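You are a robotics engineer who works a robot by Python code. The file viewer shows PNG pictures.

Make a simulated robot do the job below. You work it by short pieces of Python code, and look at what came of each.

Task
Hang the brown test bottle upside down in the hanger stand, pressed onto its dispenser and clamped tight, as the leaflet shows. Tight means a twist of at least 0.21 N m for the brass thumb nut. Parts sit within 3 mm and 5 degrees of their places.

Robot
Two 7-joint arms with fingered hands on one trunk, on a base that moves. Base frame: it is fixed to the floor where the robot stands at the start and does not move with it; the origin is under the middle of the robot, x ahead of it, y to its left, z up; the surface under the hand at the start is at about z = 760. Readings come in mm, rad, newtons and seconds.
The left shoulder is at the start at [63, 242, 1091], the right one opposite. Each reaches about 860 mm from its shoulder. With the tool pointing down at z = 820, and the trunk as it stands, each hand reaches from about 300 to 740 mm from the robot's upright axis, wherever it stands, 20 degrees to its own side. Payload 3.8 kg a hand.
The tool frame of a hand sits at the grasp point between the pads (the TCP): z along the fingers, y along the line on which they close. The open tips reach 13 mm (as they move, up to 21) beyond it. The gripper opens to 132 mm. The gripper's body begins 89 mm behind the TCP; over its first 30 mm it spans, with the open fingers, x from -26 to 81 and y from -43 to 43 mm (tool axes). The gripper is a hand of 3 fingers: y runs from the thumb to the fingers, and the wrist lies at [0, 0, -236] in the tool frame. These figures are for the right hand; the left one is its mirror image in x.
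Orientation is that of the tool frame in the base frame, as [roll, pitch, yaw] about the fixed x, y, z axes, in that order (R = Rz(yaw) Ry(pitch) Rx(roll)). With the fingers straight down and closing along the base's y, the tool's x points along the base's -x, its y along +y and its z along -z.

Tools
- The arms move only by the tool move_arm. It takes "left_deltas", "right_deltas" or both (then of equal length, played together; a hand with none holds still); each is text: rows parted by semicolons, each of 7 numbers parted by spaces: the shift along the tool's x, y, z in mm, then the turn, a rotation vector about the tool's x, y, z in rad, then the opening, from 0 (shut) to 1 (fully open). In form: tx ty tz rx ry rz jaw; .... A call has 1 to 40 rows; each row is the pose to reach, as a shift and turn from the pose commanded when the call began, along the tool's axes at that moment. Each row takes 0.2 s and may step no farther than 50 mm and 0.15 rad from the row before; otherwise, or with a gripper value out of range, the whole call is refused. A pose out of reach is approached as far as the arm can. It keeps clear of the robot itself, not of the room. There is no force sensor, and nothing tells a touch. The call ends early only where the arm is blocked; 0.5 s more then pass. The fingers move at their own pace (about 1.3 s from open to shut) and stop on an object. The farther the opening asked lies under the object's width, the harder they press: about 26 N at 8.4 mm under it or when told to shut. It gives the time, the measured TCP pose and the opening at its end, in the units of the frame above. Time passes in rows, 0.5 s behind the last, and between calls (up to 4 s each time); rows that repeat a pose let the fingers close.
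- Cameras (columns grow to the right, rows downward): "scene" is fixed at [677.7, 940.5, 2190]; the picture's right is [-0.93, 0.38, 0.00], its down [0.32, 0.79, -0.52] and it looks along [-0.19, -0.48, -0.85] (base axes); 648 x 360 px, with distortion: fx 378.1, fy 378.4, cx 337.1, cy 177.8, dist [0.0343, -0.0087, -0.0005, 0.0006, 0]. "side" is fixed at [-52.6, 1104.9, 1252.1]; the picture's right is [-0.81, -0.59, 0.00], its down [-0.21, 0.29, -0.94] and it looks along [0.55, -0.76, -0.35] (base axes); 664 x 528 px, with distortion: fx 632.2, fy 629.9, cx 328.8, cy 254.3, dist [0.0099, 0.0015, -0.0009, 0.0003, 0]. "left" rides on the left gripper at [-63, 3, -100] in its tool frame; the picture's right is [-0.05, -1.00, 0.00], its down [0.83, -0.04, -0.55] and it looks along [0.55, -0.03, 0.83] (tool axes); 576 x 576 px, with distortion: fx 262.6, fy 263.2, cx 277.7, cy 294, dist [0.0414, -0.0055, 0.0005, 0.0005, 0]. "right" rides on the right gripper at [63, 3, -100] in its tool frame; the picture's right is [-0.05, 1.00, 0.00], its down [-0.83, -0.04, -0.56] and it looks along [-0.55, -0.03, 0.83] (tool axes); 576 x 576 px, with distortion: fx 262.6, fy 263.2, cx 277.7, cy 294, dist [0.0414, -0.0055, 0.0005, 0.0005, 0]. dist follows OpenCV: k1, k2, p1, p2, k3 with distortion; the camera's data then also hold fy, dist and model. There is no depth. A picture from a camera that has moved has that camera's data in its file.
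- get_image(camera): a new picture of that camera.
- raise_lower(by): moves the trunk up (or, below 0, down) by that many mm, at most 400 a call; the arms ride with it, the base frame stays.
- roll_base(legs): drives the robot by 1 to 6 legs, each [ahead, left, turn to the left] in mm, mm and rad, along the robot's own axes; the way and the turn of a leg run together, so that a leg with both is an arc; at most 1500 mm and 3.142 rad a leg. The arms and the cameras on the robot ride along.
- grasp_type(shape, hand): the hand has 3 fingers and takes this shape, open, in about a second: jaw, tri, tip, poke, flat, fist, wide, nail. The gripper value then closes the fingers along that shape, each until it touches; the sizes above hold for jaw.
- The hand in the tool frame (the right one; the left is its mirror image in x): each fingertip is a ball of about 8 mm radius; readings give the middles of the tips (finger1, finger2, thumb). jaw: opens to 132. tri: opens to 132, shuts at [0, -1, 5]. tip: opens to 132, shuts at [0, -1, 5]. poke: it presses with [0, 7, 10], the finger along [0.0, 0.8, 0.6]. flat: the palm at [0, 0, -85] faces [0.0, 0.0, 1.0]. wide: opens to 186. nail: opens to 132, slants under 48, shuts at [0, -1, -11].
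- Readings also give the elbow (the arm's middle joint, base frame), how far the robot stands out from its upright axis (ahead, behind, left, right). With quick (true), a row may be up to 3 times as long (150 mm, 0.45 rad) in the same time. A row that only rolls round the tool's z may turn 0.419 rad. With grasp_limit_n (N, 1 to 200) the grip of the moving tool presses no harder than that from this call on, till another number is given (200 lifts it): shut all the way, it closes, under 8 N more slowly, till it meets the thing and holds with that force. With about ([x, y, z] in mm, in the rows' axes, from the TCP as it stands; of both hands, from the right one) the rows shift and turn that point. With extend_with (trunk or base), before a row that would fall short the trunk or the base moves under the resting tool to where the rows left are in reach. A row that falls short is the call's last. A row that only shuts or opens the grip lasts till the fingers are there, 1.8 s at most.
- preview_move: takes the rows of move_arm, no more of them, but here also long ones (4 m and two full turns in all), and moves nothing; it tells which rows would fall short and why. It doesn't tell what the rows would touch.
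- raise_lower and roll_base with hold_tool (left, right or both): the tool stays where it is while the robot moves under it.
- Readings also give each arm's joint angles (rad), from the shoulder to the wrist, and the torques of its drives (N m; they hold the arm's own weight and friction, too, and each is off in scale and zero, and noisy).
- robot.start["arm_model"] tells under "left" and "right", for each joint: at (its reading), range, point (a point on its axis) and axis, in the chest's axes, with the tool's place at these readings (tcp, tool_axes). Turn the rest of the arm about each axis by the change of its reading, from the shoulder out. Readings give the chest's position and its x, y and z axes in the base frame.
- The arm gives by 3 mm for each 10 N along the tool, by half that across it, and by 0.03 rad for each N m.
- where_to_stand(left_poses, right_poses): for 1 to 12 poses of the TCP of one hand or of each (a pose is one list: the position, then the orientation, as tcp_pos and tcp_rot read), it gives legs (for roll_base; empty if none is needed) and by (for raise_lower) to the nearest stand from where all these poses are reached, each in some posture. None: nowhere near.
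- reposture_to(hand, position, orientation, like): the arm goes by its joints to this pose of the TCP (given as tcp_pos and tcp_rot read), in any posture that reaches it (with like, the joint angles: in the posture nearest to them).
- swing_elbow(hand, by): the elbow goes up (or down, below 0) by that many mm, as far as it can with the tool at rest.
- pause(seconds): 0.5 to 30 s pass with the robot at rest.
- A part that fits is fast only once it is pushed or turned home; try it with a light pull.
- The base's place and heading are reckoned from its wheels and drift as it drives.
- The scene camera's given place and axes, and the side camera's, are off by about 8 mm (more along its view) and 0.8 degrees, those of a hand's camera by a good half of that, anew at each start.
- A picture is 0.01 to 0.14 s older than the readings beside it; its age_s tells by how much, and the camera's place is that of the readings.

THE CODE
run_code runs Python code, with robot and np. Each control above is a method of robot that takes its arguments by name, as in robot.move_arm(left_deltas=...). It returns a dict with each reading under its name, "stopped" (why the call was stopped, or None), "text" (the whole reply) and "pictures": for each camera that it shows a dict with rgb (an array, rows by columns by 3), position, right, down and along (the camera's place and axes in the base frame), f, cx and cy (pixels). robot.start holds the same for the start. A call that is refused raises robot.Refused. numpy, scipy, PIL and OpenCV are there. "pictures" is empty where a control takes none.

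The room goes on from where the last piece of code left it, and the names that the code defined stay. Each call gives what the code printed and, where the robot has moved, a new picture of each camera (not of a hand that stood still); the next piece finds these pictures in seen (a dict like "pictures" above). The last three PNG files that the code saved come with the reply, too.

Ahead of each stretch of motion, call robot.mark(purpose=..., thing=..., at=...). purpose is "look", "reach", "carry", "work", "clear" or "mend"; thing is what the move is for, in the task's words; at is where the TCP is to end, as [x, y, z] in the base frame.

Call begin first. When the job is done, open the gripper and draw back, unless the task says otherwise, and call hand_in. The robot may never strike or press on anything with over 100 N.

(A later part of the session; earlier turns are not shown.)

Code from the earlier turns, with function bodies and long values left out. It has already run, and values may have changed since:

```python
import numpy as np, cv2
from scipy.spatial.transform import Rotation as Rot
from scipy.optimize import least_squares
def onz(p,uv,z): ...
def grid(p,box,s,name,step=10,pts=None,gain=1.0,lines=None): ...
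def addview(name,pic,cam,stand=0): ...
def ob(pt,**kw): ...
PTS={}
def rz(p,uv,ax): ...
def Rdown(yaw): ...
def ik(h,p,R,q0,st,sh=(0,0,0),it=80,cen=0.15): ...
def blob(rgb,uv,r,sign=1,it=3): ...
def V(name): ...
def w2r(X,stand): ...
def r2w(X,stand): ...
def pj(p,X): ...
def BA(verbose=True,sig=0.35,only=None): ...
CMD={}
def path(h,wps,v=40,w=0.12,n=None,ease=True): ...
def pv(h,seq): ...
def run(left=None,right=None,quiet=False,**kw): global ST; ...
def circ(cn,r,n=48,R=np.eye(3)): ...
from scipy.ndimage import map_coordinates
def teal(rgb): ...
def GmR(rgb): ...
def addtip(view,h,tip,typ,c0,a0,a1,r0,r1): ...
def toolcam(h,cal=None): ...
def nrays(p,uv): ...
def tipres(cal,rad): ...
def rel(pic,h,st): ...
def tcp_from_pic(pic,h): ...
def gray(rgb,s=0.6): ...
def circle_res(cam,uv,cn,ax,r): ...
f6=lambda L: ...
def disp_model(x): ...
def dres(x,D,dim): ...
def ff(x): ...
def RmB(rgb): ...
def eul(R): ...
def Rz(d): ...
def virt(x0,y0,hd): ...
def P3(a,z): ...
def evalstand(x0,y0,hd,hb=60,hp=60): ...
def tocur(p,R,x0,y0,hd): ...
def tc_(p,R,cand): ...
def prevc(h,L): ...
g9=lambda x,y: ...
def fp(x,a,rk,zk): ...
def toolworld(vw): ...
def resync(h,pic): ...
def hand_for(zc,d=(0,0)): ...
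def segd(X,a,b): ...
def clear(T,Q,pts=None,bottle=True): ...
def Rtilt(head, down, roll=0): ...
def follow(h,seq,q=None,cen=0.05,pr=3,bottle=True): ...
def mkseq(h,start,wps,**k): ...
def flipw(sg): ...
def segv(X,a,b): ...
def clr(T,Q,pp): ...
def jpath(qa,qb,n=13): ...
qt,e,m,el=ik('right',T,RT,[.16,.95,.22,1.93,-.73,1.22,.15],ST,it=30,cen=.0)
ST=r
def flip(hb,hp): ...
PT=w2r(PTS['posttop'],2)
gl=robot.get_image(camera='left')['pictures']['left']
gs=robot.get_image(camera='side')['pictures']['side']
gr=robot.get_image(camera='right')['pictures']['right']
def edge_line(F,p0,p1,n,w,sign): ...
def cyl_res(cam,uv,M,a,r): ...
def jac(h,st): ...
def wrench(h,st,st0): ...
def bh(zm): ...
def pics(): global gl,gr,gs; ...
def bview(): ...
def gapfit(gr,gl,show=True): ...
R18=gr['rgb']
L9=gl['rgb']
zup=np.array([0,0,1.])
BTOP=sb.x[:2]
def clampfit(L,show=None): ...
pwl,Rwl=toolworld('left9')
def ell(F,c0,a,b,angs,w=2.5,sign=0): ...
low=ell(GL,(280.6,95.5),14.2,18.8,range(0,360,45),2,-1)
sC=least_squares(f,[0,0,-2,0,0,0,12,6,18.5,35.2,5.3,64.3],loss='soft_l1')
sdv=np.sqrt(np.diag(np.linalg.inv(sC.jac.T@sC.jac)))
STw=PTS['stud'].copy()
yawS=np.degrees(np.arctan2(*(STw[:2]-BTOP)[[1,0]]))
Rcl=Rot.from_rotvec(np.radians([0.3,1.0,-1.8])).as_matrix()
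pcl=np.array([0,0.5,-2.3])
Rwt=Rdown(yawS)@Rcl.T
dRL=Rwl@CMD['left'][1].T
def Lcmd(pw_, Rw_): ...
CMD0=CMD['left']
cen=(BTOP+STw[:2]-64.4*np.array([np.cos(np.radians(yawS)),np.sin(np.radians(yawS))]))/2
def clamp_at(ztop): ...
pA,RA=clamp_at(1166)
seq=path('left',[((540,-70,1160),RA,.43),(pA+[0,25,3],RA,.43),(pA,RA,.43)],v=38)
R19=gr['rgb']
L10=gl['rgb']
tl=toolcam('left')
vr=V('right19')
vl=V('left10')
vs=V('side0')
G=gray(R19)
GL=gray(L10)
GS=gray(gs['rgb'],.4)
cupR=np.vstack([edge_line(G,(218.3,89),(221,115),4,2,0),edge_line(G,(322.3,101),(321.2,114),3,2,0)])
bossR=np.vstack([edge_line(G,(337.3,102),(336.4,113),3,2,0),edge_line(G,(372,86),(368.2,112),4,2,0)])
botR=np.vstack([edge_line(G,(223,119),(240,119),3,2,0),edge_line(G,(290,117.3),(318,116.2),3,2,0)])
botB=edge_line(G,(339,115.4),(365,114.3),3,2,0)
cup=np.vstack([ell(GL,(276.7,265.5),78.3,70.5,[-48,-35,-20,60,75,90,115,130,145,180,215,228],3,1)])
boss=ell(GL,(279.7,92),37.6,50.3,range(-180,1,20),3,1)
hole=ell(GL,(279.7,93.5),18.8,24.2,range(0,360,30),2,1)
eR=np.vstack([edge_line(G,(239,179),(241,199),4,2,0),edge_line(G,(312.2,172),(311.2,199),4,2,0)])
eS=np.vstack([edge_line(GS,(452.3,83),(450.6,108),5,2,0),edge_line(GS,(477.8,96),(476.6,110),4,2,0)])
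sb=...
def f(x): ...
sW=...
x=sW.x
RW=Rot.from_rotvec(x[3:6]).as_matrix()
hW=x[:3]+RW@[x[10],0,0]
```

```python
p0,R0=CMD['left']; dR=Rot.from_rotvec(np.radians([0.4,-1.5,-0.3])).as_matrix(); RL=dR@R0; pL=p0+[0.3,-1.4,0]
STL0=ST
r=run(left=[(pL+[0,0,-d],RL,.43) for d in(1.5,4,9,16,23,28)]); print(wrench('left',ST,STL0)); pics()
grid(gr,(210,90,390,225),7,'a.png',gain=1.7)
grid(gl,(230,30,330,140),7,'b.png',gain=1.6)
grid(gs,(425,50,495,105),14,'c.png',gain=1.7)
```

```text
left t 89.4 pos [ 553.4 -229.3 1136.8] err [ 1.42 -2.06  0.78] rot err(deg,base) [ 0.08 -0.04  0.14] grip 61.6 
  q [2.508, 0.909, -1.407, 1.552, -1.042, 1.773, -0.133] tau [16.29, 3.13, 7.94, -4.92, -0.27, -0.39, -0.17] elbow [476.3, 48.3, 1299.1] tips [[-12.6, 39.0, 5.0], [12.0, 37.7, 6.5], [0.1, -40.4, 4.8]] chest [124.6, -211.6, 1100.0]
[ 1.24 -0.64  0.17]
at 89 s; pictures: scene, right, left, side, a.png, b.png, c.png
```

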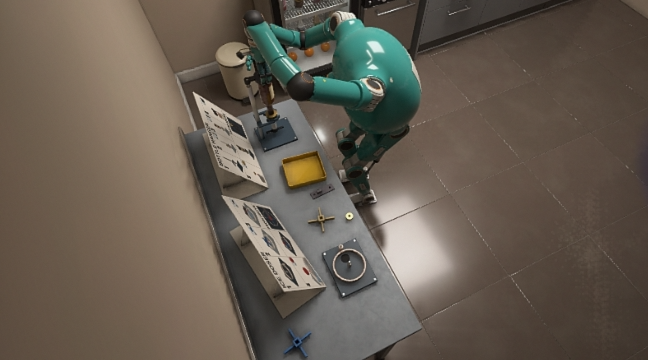

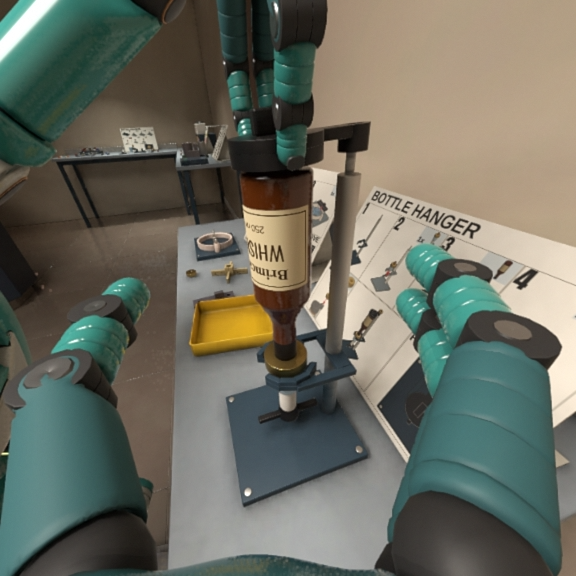

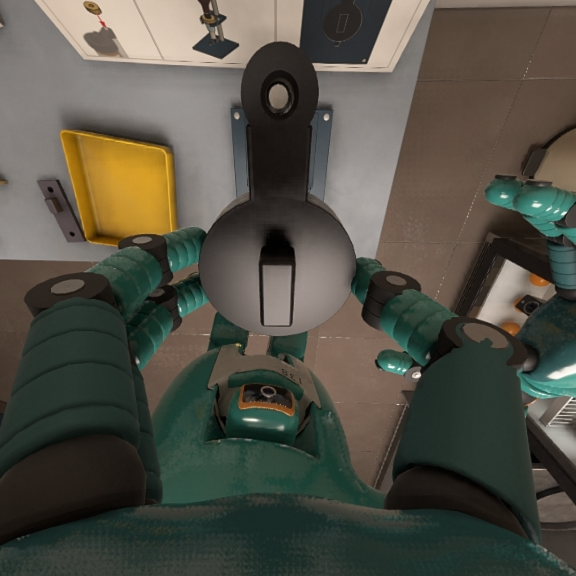

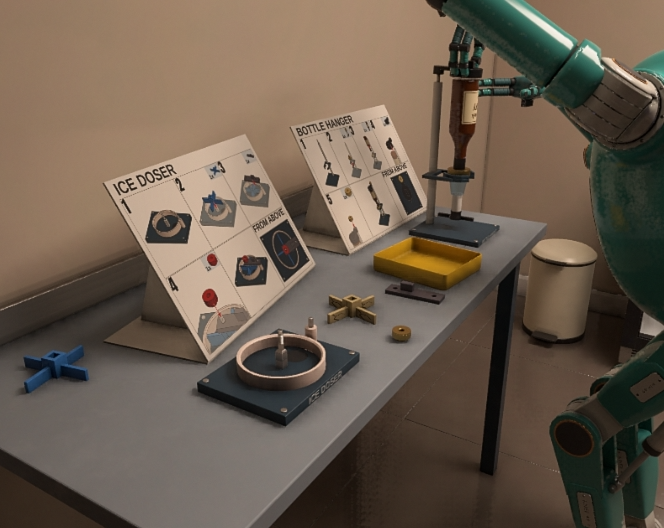

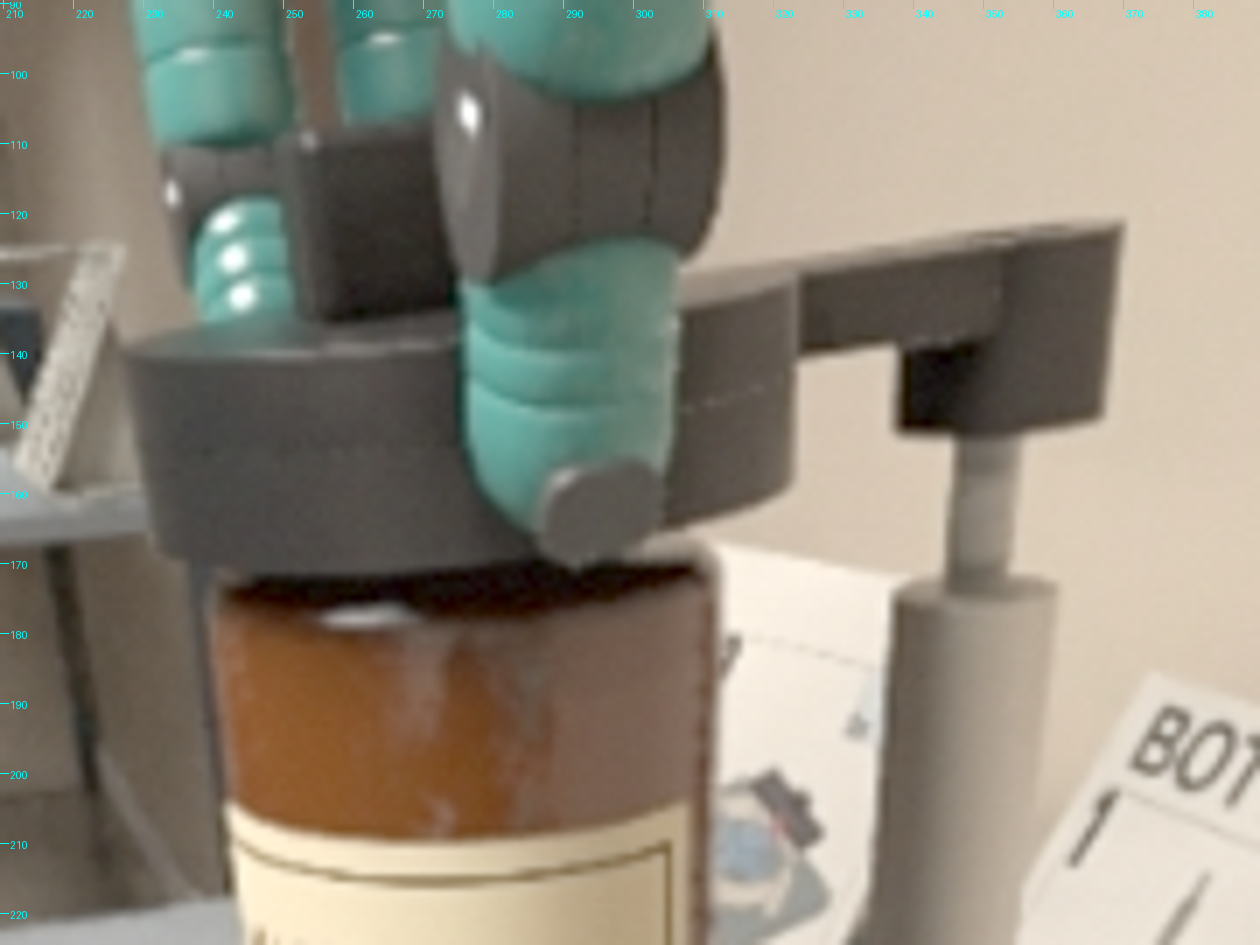

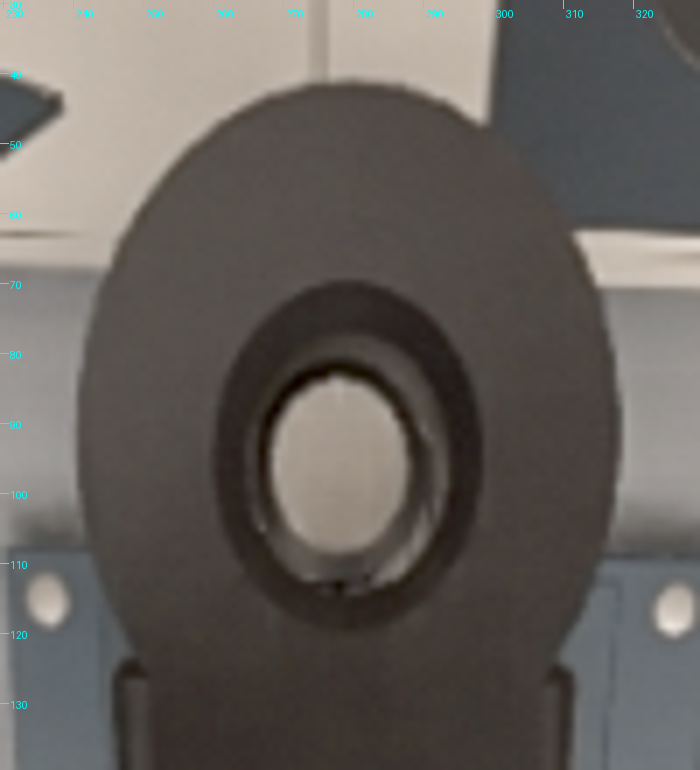

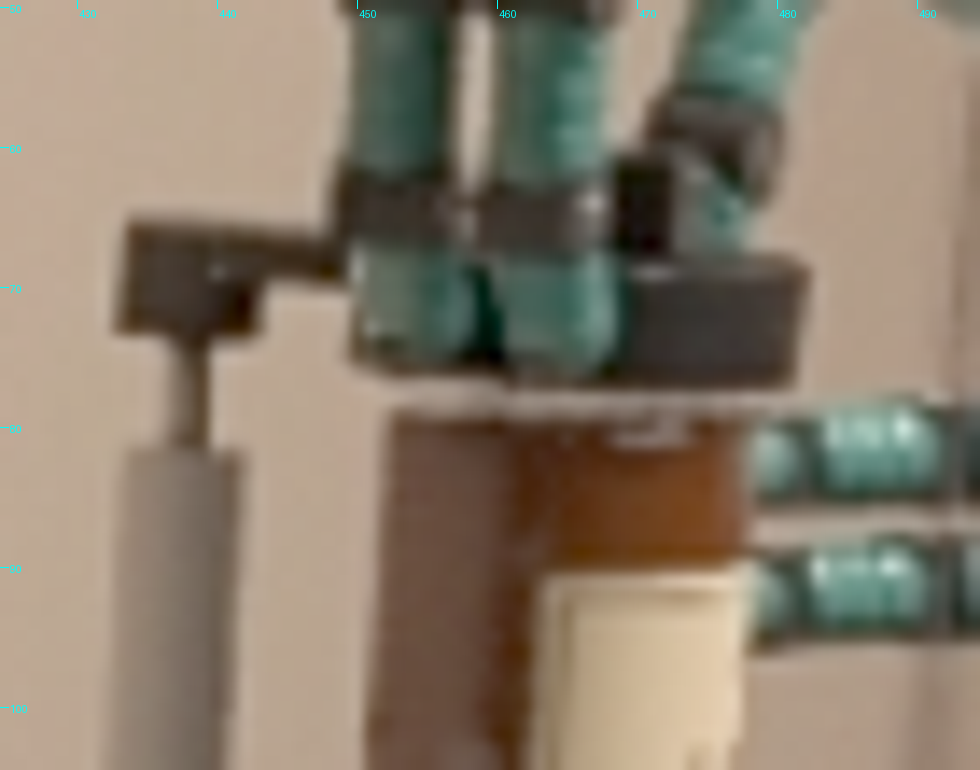

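```python
addview('right20',dict(gr),'right',2); addview('left11',dict(gl),'left',2); side20=dict(gs); R20=gr['rgb']; L11=gl['rgb']
ob('H1',right20=blob(R20,(247,492),6,1)); ob('H2',right20=blob(R20,(230,399),3.5,1)); ob('H4',right20=blob(R20,(359,449),5,1),left11=blob(L11,(326,116),6,1))
ob('H3',left11=blob(L11,(236.5,115),6,1)); ob('posttop',right20=(348.8,174.2)); ob('stud',left11=(278.0,95.9))
BA(verbose=False); tc=toolcam('right'); tl=toolcam('left'); print(PTS['stud'])
vr=V('right20'); vl=V('left11'); vs=V('side0'); G=gray(R20); GL=gray(L11); GS=gray(gs['rgb'],.4)
cupR=np.vstack([edge_line(G,(227.8,143),(231.2,164),4,2,0),edge_line(G,(323.3,143),(322.7,157),3,2,0)])
bossR=np.vstack([edge_line(G,(337.8,141),(337.4,149),3,2,0),edge_line(G,(370,125),(367.3,146),4,2,0)])
botR=np.vstack([edge_line(G,(308,164),(318,161.5),3,2,0),edge_line(G,(238,170),(243,171),2,2,0)]); botB=edge_line(G,(340,151.5),(364,149.7),4,2,0)
cup=np.vstack([ell(GL,(277,265.5),78.3,70.5,[-48,-35,-20,130,145,180,215,228],3,1)])
boss=ell(GL,(279.4,92),38.8,51,range(-180,1,20),3,1); hole=ell(GL,(279.4,94.5),19.3,25,range(0,360,30),2,1)
def fitclamp():
    def f(x):
        p=x[:3]; R=Rot.from_rotvec(x[3:6]).as_matrix(); ax=R[:,2]; h=p+R@np.array([x[10],0,0])
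        def low(uv,c,r):
            C=circ(c,r,360,R); P_=pj(vr,C); k=np.linalg.norm(C-vr['position'],axis=1)<np.linalg.norm(c-vr['position']); P_=P_[k]; o=np.argsort(P_[:,0])
            return np.interp(uv[:,0],P_[o,0],P_[o,1])-uv[:,1]
        return np.r_[circle_res(vl,cup,p,ax,x[9])/.25,circle_res(vl,boss,h,ax,x[6])/.1,circle_res(vl,hole,h,ax,x[7])/.15,cyl_res(vr,cupR,p,ax,x[9])/.25,cyl_res(vr,bossR,h,ax,x[6])/.25,
            low(botR,p-ax*x[8],x[9])/.3,low(botB,h-ax*x[8],x[6])/.3,(x[8]-17.3)/.3,(x[10]-64.3)/.4]
    s=least_squares(f,[542,-227,1136,0,-.05,.07,12,6,17.3,35,64.3],loss='soft_l1',x_scale=[1,1,1,.02,.02,.02,1,1,1,1,1]); x=s.x
    RW=Rot.from_rotvec(x[3:6]).as_matrix(); hW=x[:3]+RW@[x[10],0,0]
    print(x[:3],np.degrees(x[3:6]),x[6:]); print(s.fun); print('hole top',hW,'hole bottom',hW-RW[:,2]*x[8],'stud',PTS['stud'],'cup bottom',x[:3]-RW[:,2]*x[8],'bottle',sb.x)
    grid(gr,(210,90,390,225),7,'a.png',gain=1.7,lines=[pj(vr,circ(c_,r_,60,RW)) for c_,r_ in[(x[:3],x[9]),(x[:3]-RW[:,2]*x[8],x[9]),(hW,x[6]),(hW-RW[:,2]*x[8],x[6])]])
    return x,RW
xC,RW=fitclamp(); pwl,Rwl=toolworld('left11'); print('hand',pwl,np.degrees(Rot.from_matrix(Rwl@Rdown(0).T).as_rotvec()))
```

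```text
[ 606.74 -223.49 1139.04]
[ 542.92 -228.24 1139.92] [ 0.56 -2.46  3.89] [11.88  5.94 20.05 34.83 63.75]
[ 0.64  1.01  0.14  7.19 -0.23 -0.05  0.12  0.03  0.11  0.4  -0.09  0.07 -0.07  0.04 -0.34  0.3   0.34  0.79 -0.48  0.35  0.05  0.15  0.27  0.03  0.36  0.17
 -0.14 -0.02 -0.35 -0.44 -1.3  -0.17  0.11 -0.5  -0.04 -0.33 -0.65 -1.32 -1.22 -0.79 -0.42 -0.08 -0.34 -0.61  0.67  0.52  0.14 -0.03 -6.89  0.22 -0.42 -0.25
 -0.52  9.16 -1.38]
hole top [ 606.46 -223.93 1142.68] hole bottom [ 607.32 -223.71 1122.65] stud [ 606.74 -223.49 1139.04] cup bottom [ 543.77 -228.02 1119.89] bottle [ 542.33 -227.29   28.74]
hand [ 542.33 -229.25 1137.36] [ 0.77 -2.56  2.08]
at 89 s; pictures: a.png
```

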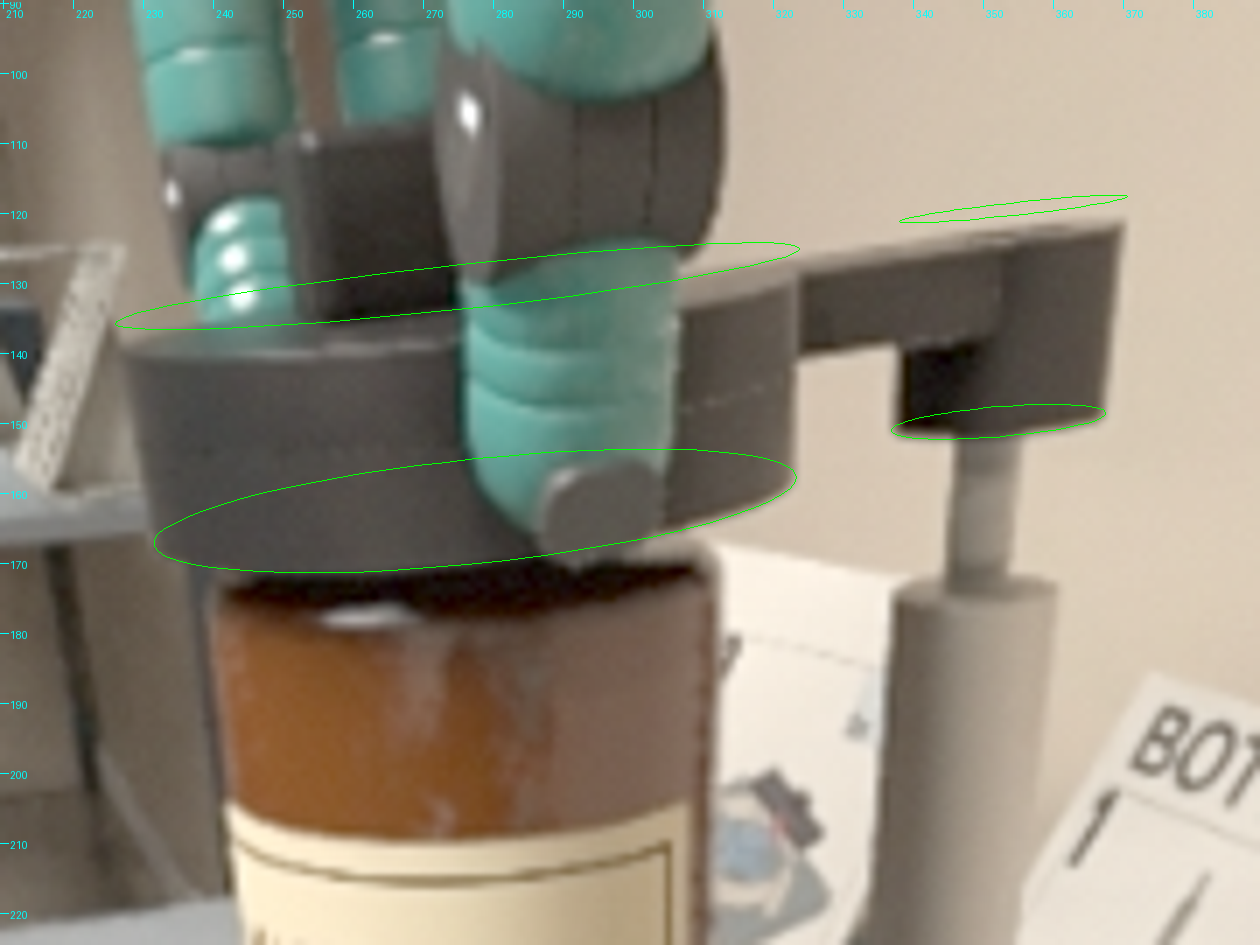

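```python
p0,R0=CMD['left']; dR=Rot.from_rotvec(np.radians([-0.4,2.4,0])).as_matrix(); RL=dR@R0; pL=p0+[-0.5,0.7,0]
Rm=Rot.from_matrix([R0,RL]).mean().as_matrix()
r=run(left=[(pL+[0,0,-0.5],Rm,.43)]+[(pL+[0,0,-d],RL,.43) for d in(2,5,8.5,12,14,15.3)]); print(wrench('left',ST,STL0)); pics()
grid(gr,(210,110,390,225),7,'a.png',gain=1.7)
grid(gl,(230,30,330,140),7,'b.png',gain=1.6)
grid(gs,(425,50,495,105),14,'c.png',gain=1.7)
```

```text
left t 90.9 pos [ 553.3 -227.7 1121. ] err [ 1.82 -1.16  0.28] rot err(deg,base) [ 0.13 -0.1  -0.16] grip 61.6 
  q [2.471, 0.916, -1.405, 1.562, -1.03, 1.756, -0.141] tau [15.59, 4.48, 8.32, -3.62, -0.18, -0.31, -0.1] elbow [482.0, 51.5, 1291.9] tips [[-12.6, 39.0, 5.0], [12.0, 37.7, 6.5], [0.1, -40.4, 4.8]] chest [125.0, -211.7, 1100.0]
[ 0.68 -0.13 -0.07]
at 91 s; pictures: scene, right, left, side, a.png, b.png, c.png
```

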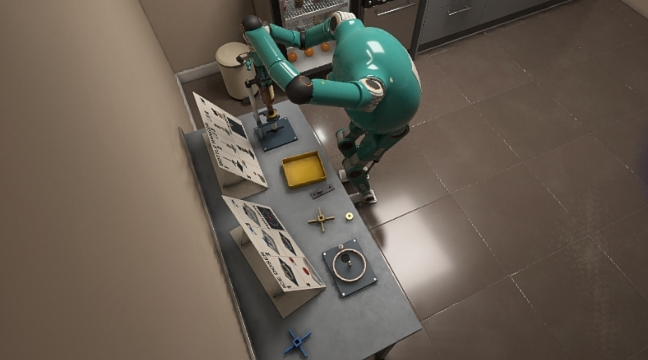

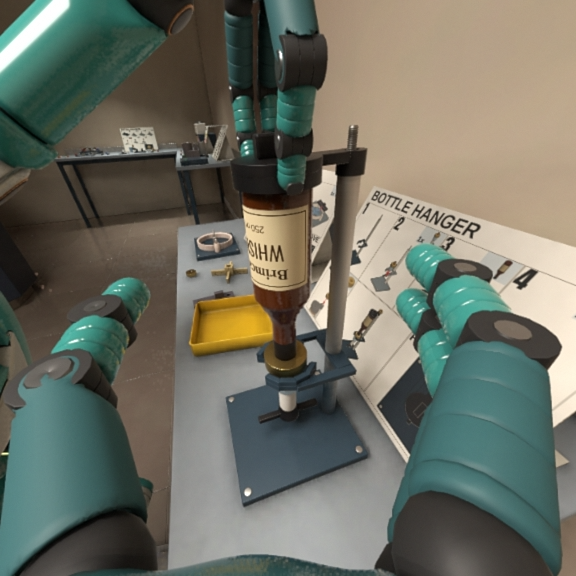

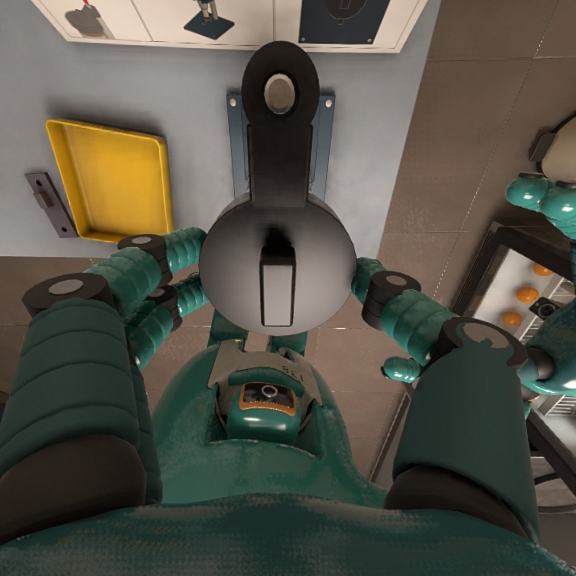

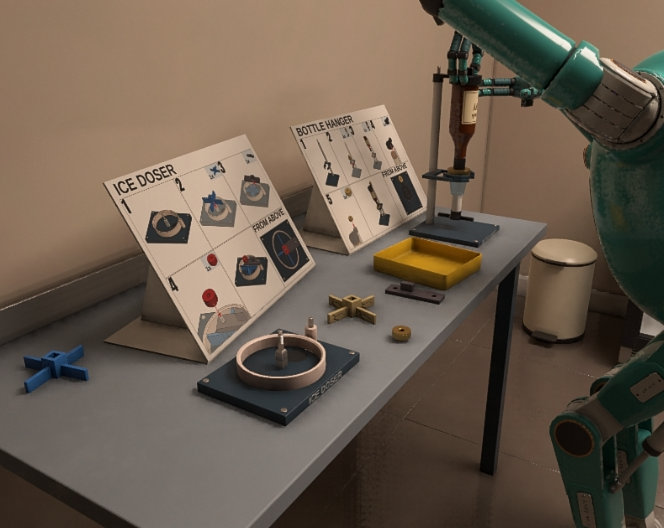

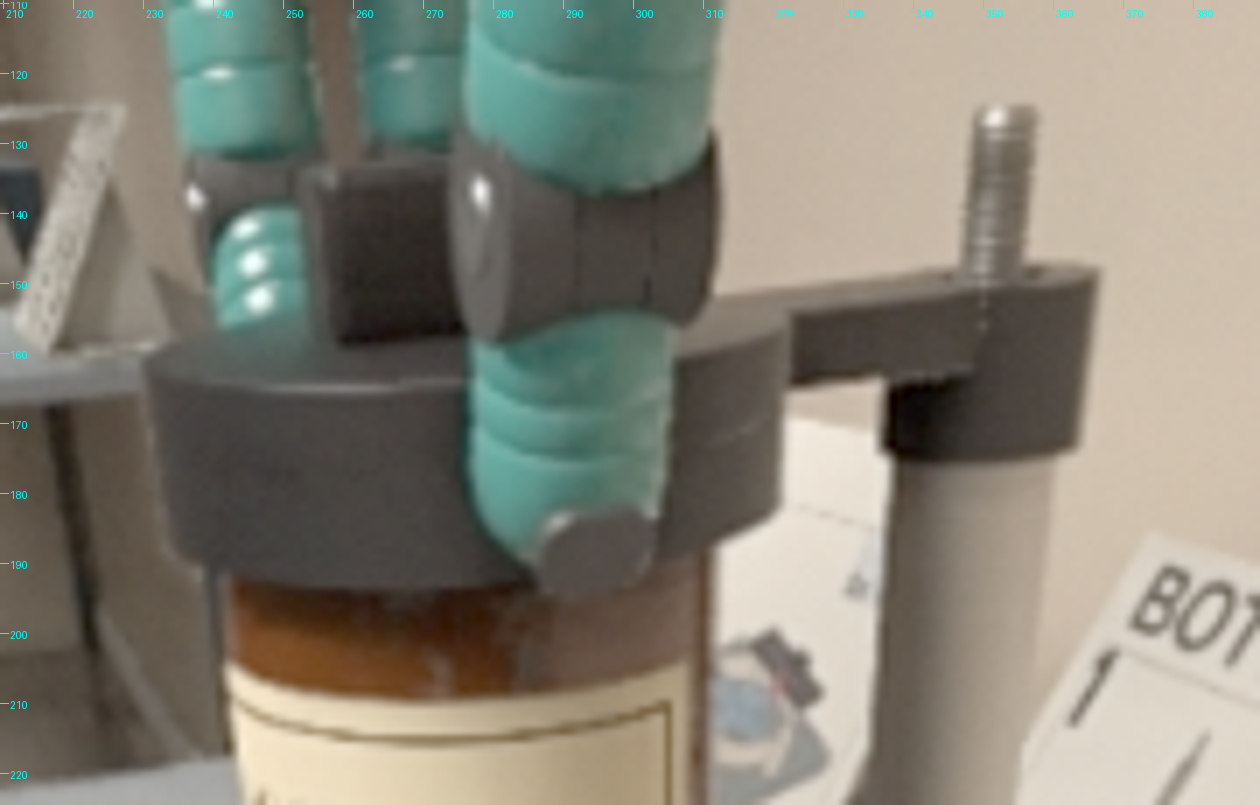

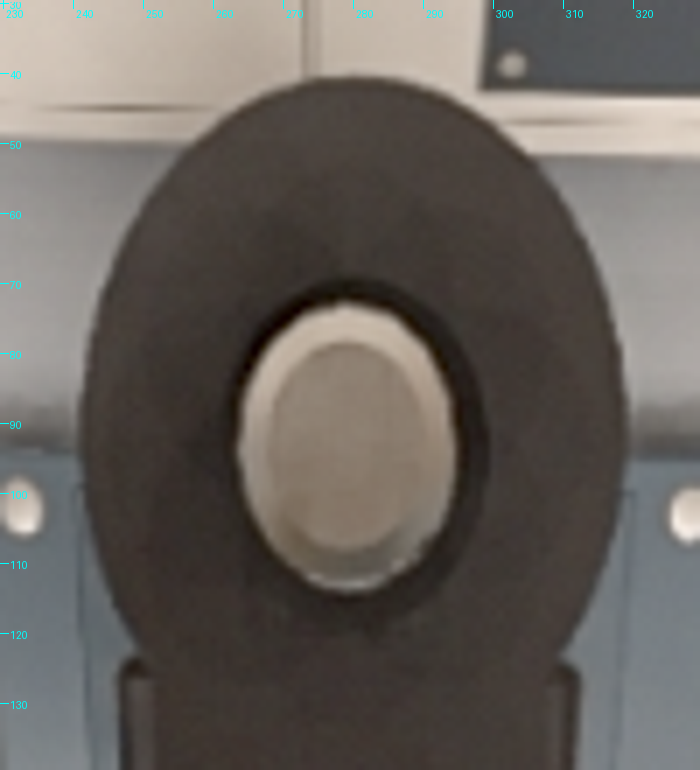

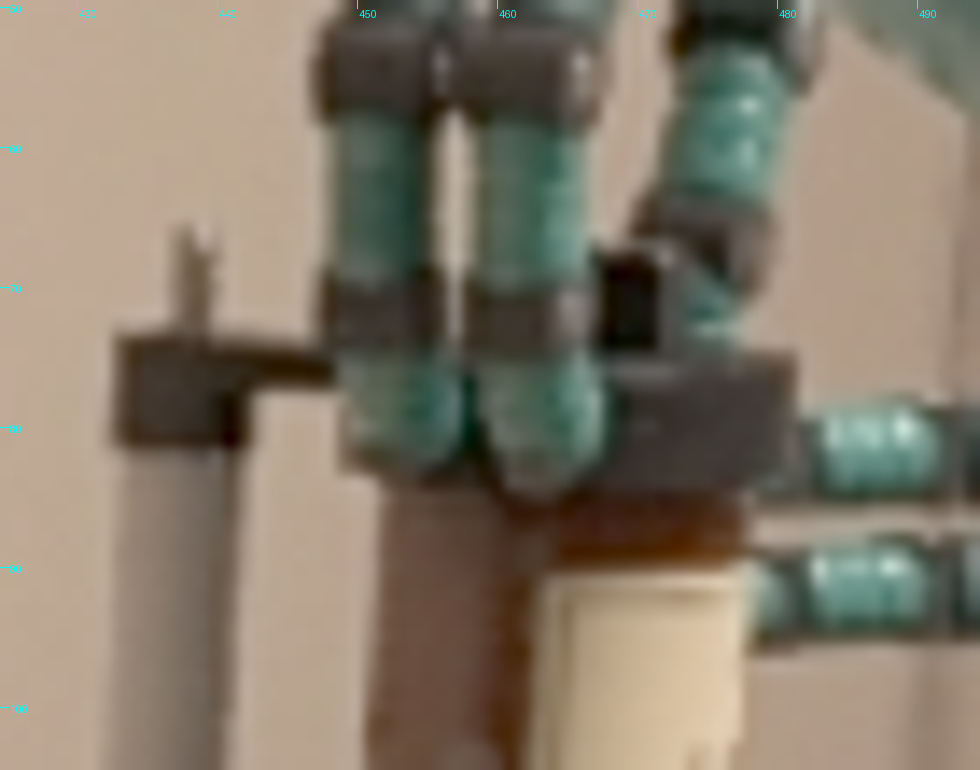

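```python
addview('right21',dict(gr),'right',2); addview('left12',dict(gl),'left',2)
p0,R0=CMD['left']; p1=p0+[0,0,-0.7]
r=run(left=[(p1,R0,.43),(p1,R0,.48),(p1,R0,.52),(p1,R0,.6)],quiet=True)
NT=w2r(PTS['nut'],2); print(NT)
Rn=Rdown(70)
seq=path('left',[(p1+[0,0,45],R0,.66),((535,-120,1160),Rdown(10),.6),((470,130,1050),Rdown(40),.5),(NT+[5,-10,110],Rn,.42),(NT+[0,0,50],Rn,.4)],v=44,w=.13)
print(len(seq),pv('left',seq))
q=np.array(ST['left_joint angles'])
for p,R,g in seq[::3]+[seq[-1]]:
    q,e,m,el=ik('left',p,R,q,ST,it=25,cen=0.05); print(p.round(0),q,round(m,2),el.round(0))
```

```text
[393.41 310.95 775.36]
22 every row is in reach
[ 551. -227. 1142.] [ 2.51  0.91 -1.41  1.51 -1.    1.79 -0.16] 0.21 [ 474.   50. 1299.]
[ 540. -152. 1162.] [ 2.55  1.13 -1.41  1.66 -0.95  1.84 -0.09] 0.16 [ 452.  117. 1302.]
[ 519.  -44. 1143.] [ 2.52  1.47 -1.41  1.9  -0.94  1.87 -0.  ] 0.13 [ 406.  213. 1274.]
[ 493.   55. 1096.] [ 2.43  1.82 -1.41  2.1  -1.    1.88  0.02] 0.13 [ 335.  287. 1227.]
[ 465.  145. 1041.] [ 2.28  2.15 -1.43  2.21 -1.12  1.83 -0.06] 0.18 [ 242.  324. 1188.]
[429. 235. 976.] [ 2.11  2.46 -1.55  2.22 -1.28  1.67 -0.21] 0.11 [ 145.  322. 1173.]
[400. 298. 895.] [ 1.93  2.57 -1.78  2.17 -1.4   1.37 -0.24] 0.0 [ 109.  309. 1187.]
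[393. 311. 825.] [ 1.84  2.5  -1.98  2.13 -1.48  1.09 -0.24] 0.06 [ 126.  311. 1197.]
[393. 311. 825.] [ 1.76  2.49 -1.94  2.13 -1.45  1.04 -0.24] 0.08 [ 133.  309. 1208.]
at 92 s; pictures: scene, left, side
```

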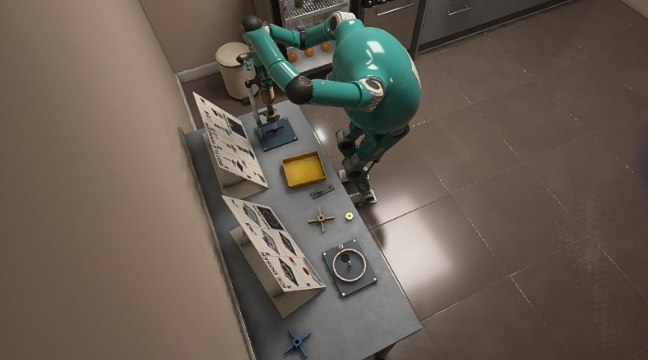

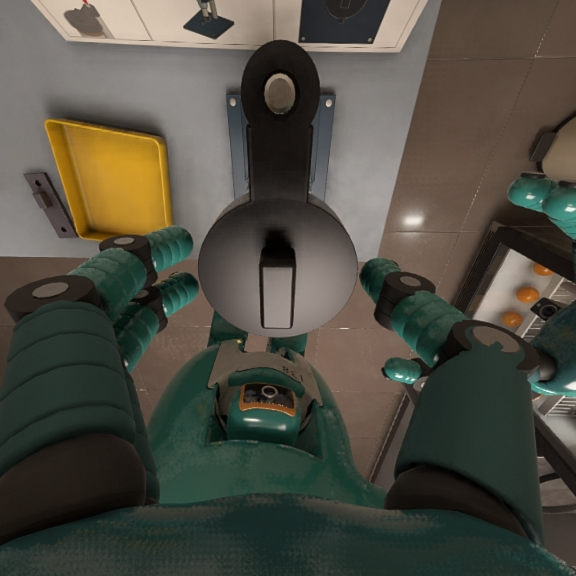

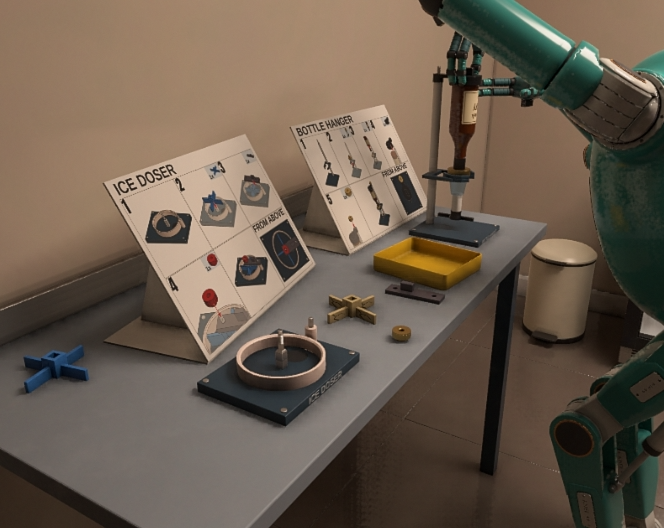

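```python
seq=path('left',[(p1+[0,0,45],R0,.66),((548,-120,1155),Rdown(10),.6),((520,110,1000),Rdown(40),.5),(NT+[30,-25,100],Rn,.42),(NT+[0,0,48],Rn,.4)],v=44,w=.13)
print(len(seq),pv('left',seq))
q=np.array(ST['left_joint angles'])
for p,R,g in seq[::3]+[seq[-1]]:
    q,e,m,el=ik('left',p,R,q,ST,it=25,cen=0.05); print(p.round(0),q,round(m,2),el.round(0))
print(prevc('left',[(a[0],a[1]) for a in seq]+[(NT,Rn),(NT+[10,-10,80],Rn),((520,110,1000),Rdown(110)),((590,-120,1160),Rdown(160)),(P3(PT,1165),Rdown(180))]))
robot.mark(purpose='reach',thing='brass thumb nut',at=[float(a) for a in NT])
r=run(left=seq); pics()
grid(gr,(210,110,390,225),7,'a.png',gain=1.7)
grid(gl,(210,170,345,300),8,'b.png',gain=1.4)
grid(gs,(380,310,425,355),20,'c.png',gain=1.7)
```

```text
21 every row is in reach
[ 551. -227. 1143.] [ 2.52  0.91 -1.41  1.51 -1.    1.79 -0.16] 0.21 [ 474.   50. 1300.]
[ 549. -145. 1158.] [ 2.53  1.14 -1.41  1.65 -0.96  1.84 -0.12] 0.16 [ 453.  122. 1298.]
[ 542.  -41. 1121.] [ 2.47  1.46 -1.44  1.88 -1.    1.83 -0.04] 0.18 [ 412.  213. 1266.]
[ 531.   51. 1047.] [ 2.33  1.78 -1.49  2.08 -1.12  1.73 -0.02] 0.27 [ 350.  281. 1222.]
[511. 140. 980.] [ 2.16  2.06 -1.56  2.17 -1.25  1.61 -0.06] 0.35 [ 271.  318. 1195.]
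[464. 232. 925.] [ 2.    2.34 -1.67  2.18 -1.35  1.46 -0.13] 0.22 [ 181.  324. 1188.]
[411. 298. 855.] [ 1.85  2.49 -1.87  2.14 -1.44  1.19 -0.19] 0.08 [ 132.  313. 1198.]
[393. 311. 823.] [ 1.76  2.48 -1.95  2.13 -1.46  1.04 -0.24] 0.08 [ 133.  310. 1208.]
every row is in reach
left t 96.9 pos [394.6 311.8 821.6] err [ 1.19  0.85 -1.76] rot err(deg,base) [-0.18  0.16 -0.24] grip 52.4 
  q [1.815, 2.482, -1.984, 2.117, -1.47, 1.063, -0.244] tau [-1.67, 1.81, 8.41, -0.8, 0.01, 0.03, -0.09] elbow [135.7, 311.5, 1200.6] tips [[-11.3, 34.0, 5.1], [12.0, 34.7, 4.9], [-0.1, -34.4, 4.6]] chest [125.1, -211.8, 1099.6]
at 97 s; pictures: scene, right, left, side, a.png, b.png, c.png
```

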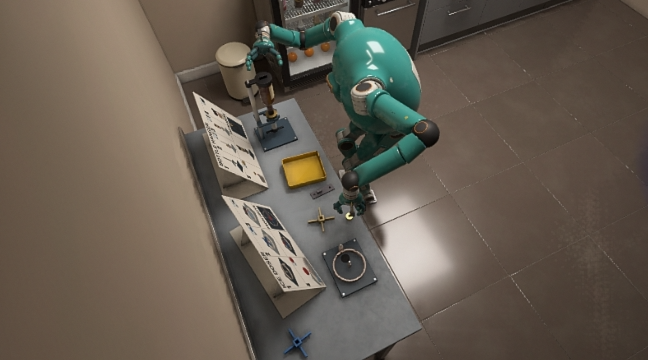

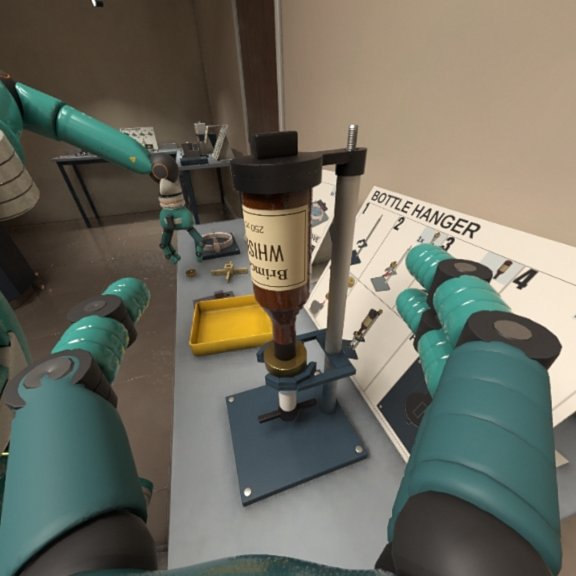

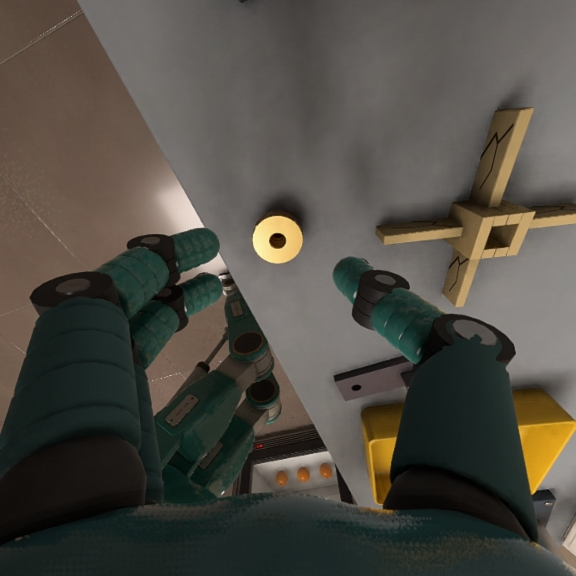

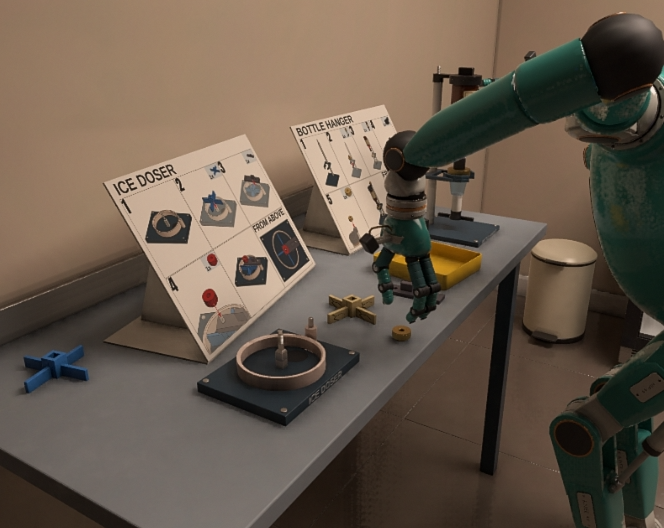

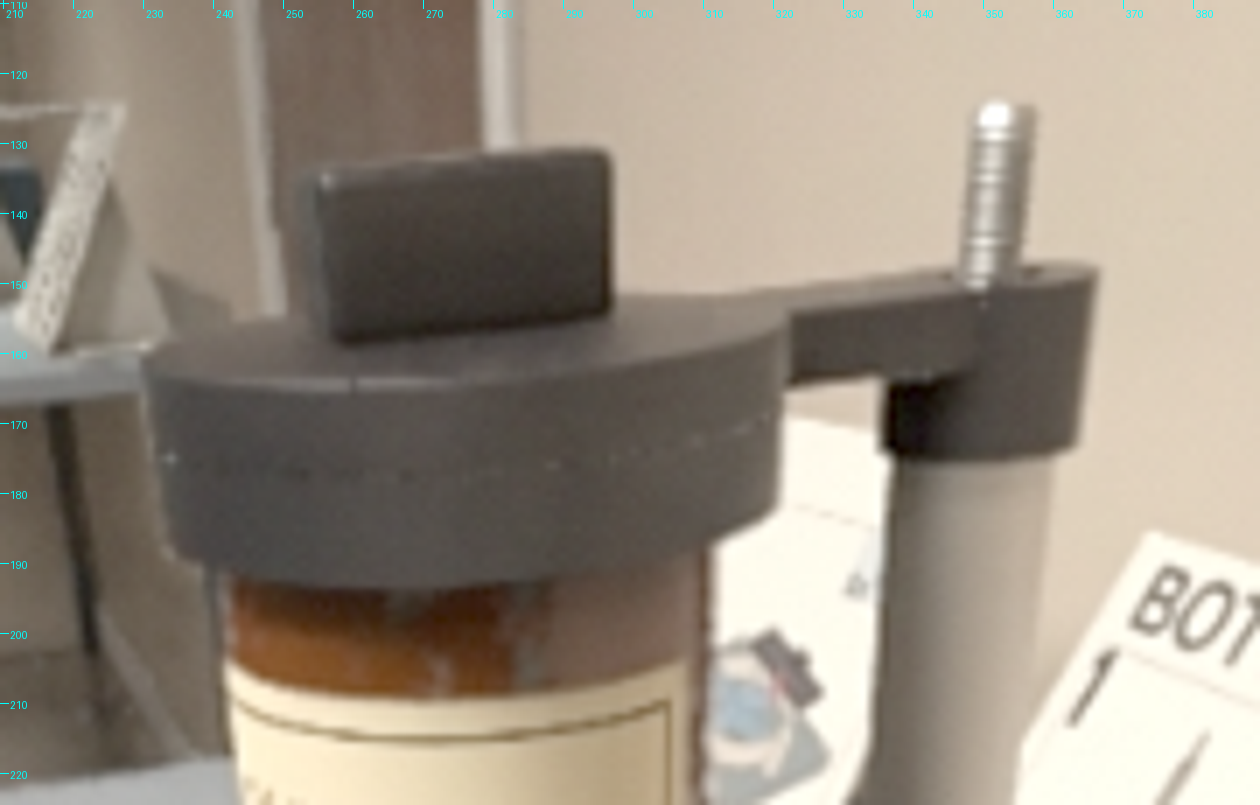

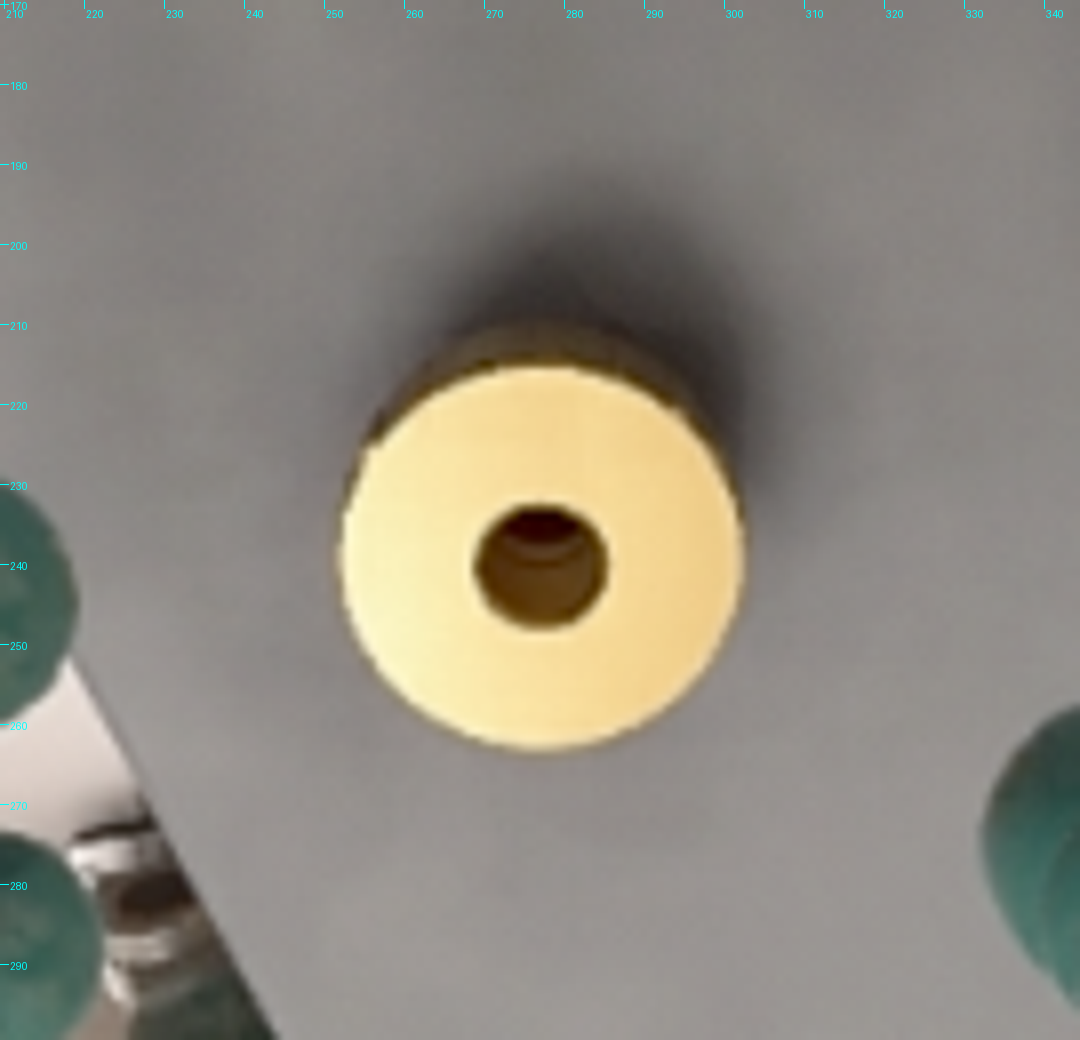

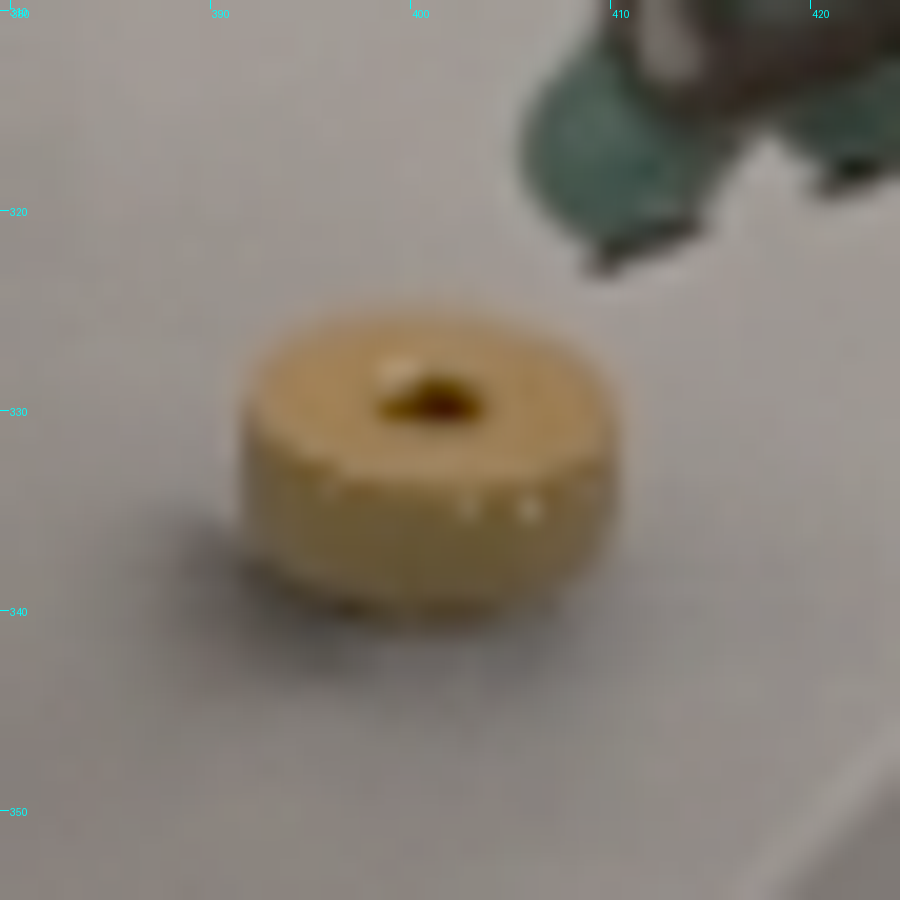

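```python
addview('left13',dict(gl),'left',2); addview('right22',dict(gr),'right',2); L13=gl['rgb']; GL=gray(L13); right22=dict(gr)
oe=ell(GL,(277.2,239),25.2,24.2,range(0,360,20),2.5,-1); ie=ell(GL,(277.1,240.2),8.4,7.9,range(0,360,40),2,1)
p13,Rl13=tcp_from_pic(gl,'left'); ax=Rl13.T@np.array([0,0,-1.])
ob('nut',left13=(277.1,240.2)); ob('ph1',left13=blob(L13,(356,387),7,-1))
grid(gl,(470,200,540,270),10,'a.png',gain=1.4,pts=pj(V('left13'),PTS['cross']))
BA(only=['nut','ph1']); tl=toolcam('left'); pw,Rw=toolworld('left13'); nt=Rw.T@(PTS['nut']-pw); print('nut in tool',nt,'hand',pw,r2w(CMD['left'][0],2))
s=least_squares(lambda x:np.r_[circle_res(tl,oe,np.r_[x[:2],nt[2]],ax,x[2]),circle_res(tl,ie,np.r_[x[:2],nt[2]],ax,x[3])],[0,0,15,5],loss='soft_l1',f_scale=.2); print(s.x,s.fun)
print('table z',rz(V('side0'),(400.8,341.2),PTS['nut']), onz(V('side0'),(400.8,341.2),760)-PTS['nut'])
```

```text
scene [-2.81 -0.93 -7.22] [ 0.66 -0.36 -0.64] sd [3.85 3.86 2.5 ] [0.13 0.14 0.12]
side [1.05 3.94 0.17] [-0.16  0.1   0.11] sd [2.08 1.67 1.89] [0.08 0.1  0.08]
left [-0.01  5.69 -1.53] [ 0.14 -0.27  0.31] sd [0.34 0.31 0.42] [0.08 0.07 0.07]
right [ 3.18 -3.14 -2.3 ] [ 0.15 -0.23 -0.33] sd [0.25 0.26 0.42] [0.07 0.06 0.07]
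stand 1 [-0.87 -4.2 ] -0.009283931489111493
stand 2 [-10.79  -2.57] 0.26462281275138433
 vn right0 [ 0.14 -0.09  0.44] [0.08 0.04 0.01]
 vn left0 [ 0.12  0.24 -0.04] [-0.05 -0.    0.06]
 vn right1 [-0.05  0.17 -0.01] [-0.02 -0.01 -0.03]
 vn left1 [-0.23 -0.12  0.12] [ 0.02 -0.06 -0.1 ]
 vn right2 [-0.13  0.22  0.28] [-0.05  0.06 -0.12]
 vn right5 [-0.3   0.17  0.08] [-0.09 -0.12  0.15]
 vn right6 [-0.02 -0.18 -0.6 ] [ 0.04 -0.01 -0.01]
 vn right7 [ 0.22  0.6  -0.27] [-0.11  0.03  0.05]
 vn left2 [0.65 0.06 0.2 ] [-0.02  0.06  0.02]
 vn right8 [-0.22 -0.61 -0.02] [ 0.11 -0.05  0.02]
 vn left5 [ 0.09 -0.57  0.5 ] [0.11 0.07 0.03]
 vn right9 [-0.36 -0.14 -0.24] [ 0.04 -0.06 -0.03]
 vn right10 [-0.18  0.11 -0.06] [-0.02 -0.02 -0.04]
 vn left6 [ 0.09  0.13 -0.05] [-0.04  0.01  0.  ]
 vn right12 [-0.37  0.23 -0.11] [-0.16 -0.1  -0.03]
 vn right14 [ 0.3  -0.48 -0.6 ] [ 0.03  0.01 -0.01]
 vn left7 [0.11 0.11 0.04] [-0.04  0.02  0.  ]
 vn right18 [-0.57  0.17 -0.02] [-0.09 -0.01 -0.05]
 vn left9 [0.11 0.13 0.02] [-0.04  0.03 -0.01]
 vn right19 [-0.25 -0.28  0.53] [ 0.13 -0.01 -0.01]
 vn left10 [-0.45 -0.67 -0.49] [ 0.01 -0.06 -0.03]
 vn right20 [-0.09 -0.25  0.51] [ 0.14 -0.02 -0.01]
 vn left11 [ 0.1  -0.28 -0.19] [ 0.1  -0.01  0.05]
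 vn left13 [-0.2  -0.45  0.34] [ 0.09 -0.06  0.01]
nut [380.73 308.91 775.99] sd [0.93 0.93 0.68] right0:0.3 left0:0.2 side0:0.3 scene0:0.3 right1:0.2 right7:0.1 left5:0.9 left6:0.1 right14:0.2 left7:0.1 left9:0.1 left13:0.1
ph1 [406.43 145.41 768.47] sd [0.95 0.94 0.74] right0:0.3 left0:0.1 side0:0.4 scene0:0.3 left5:0.1 left10:0.1 left13:0.2
nut in tool [ 1.61  0.84 46.04] hand [382.2  310.28 822.02] [380.22 309.76 823.36]
[ 1.75  0.82 15.11  5.03] [ 0.06 -0.08 -0.06 -0.03  0.    0.   -0.02  0.08  0.04 -0.08 -0.09  0.03  0.04  0.09  0.04  0.01  0.01 -0.06  0.    0.01  0.07  0.05 -0.05 -0.02 -0.04 -0.07
  0.04]
table z (0.6, 754.6) [ -5.31   8.46 -15.99]
at 97 s; pictures: a.png
```

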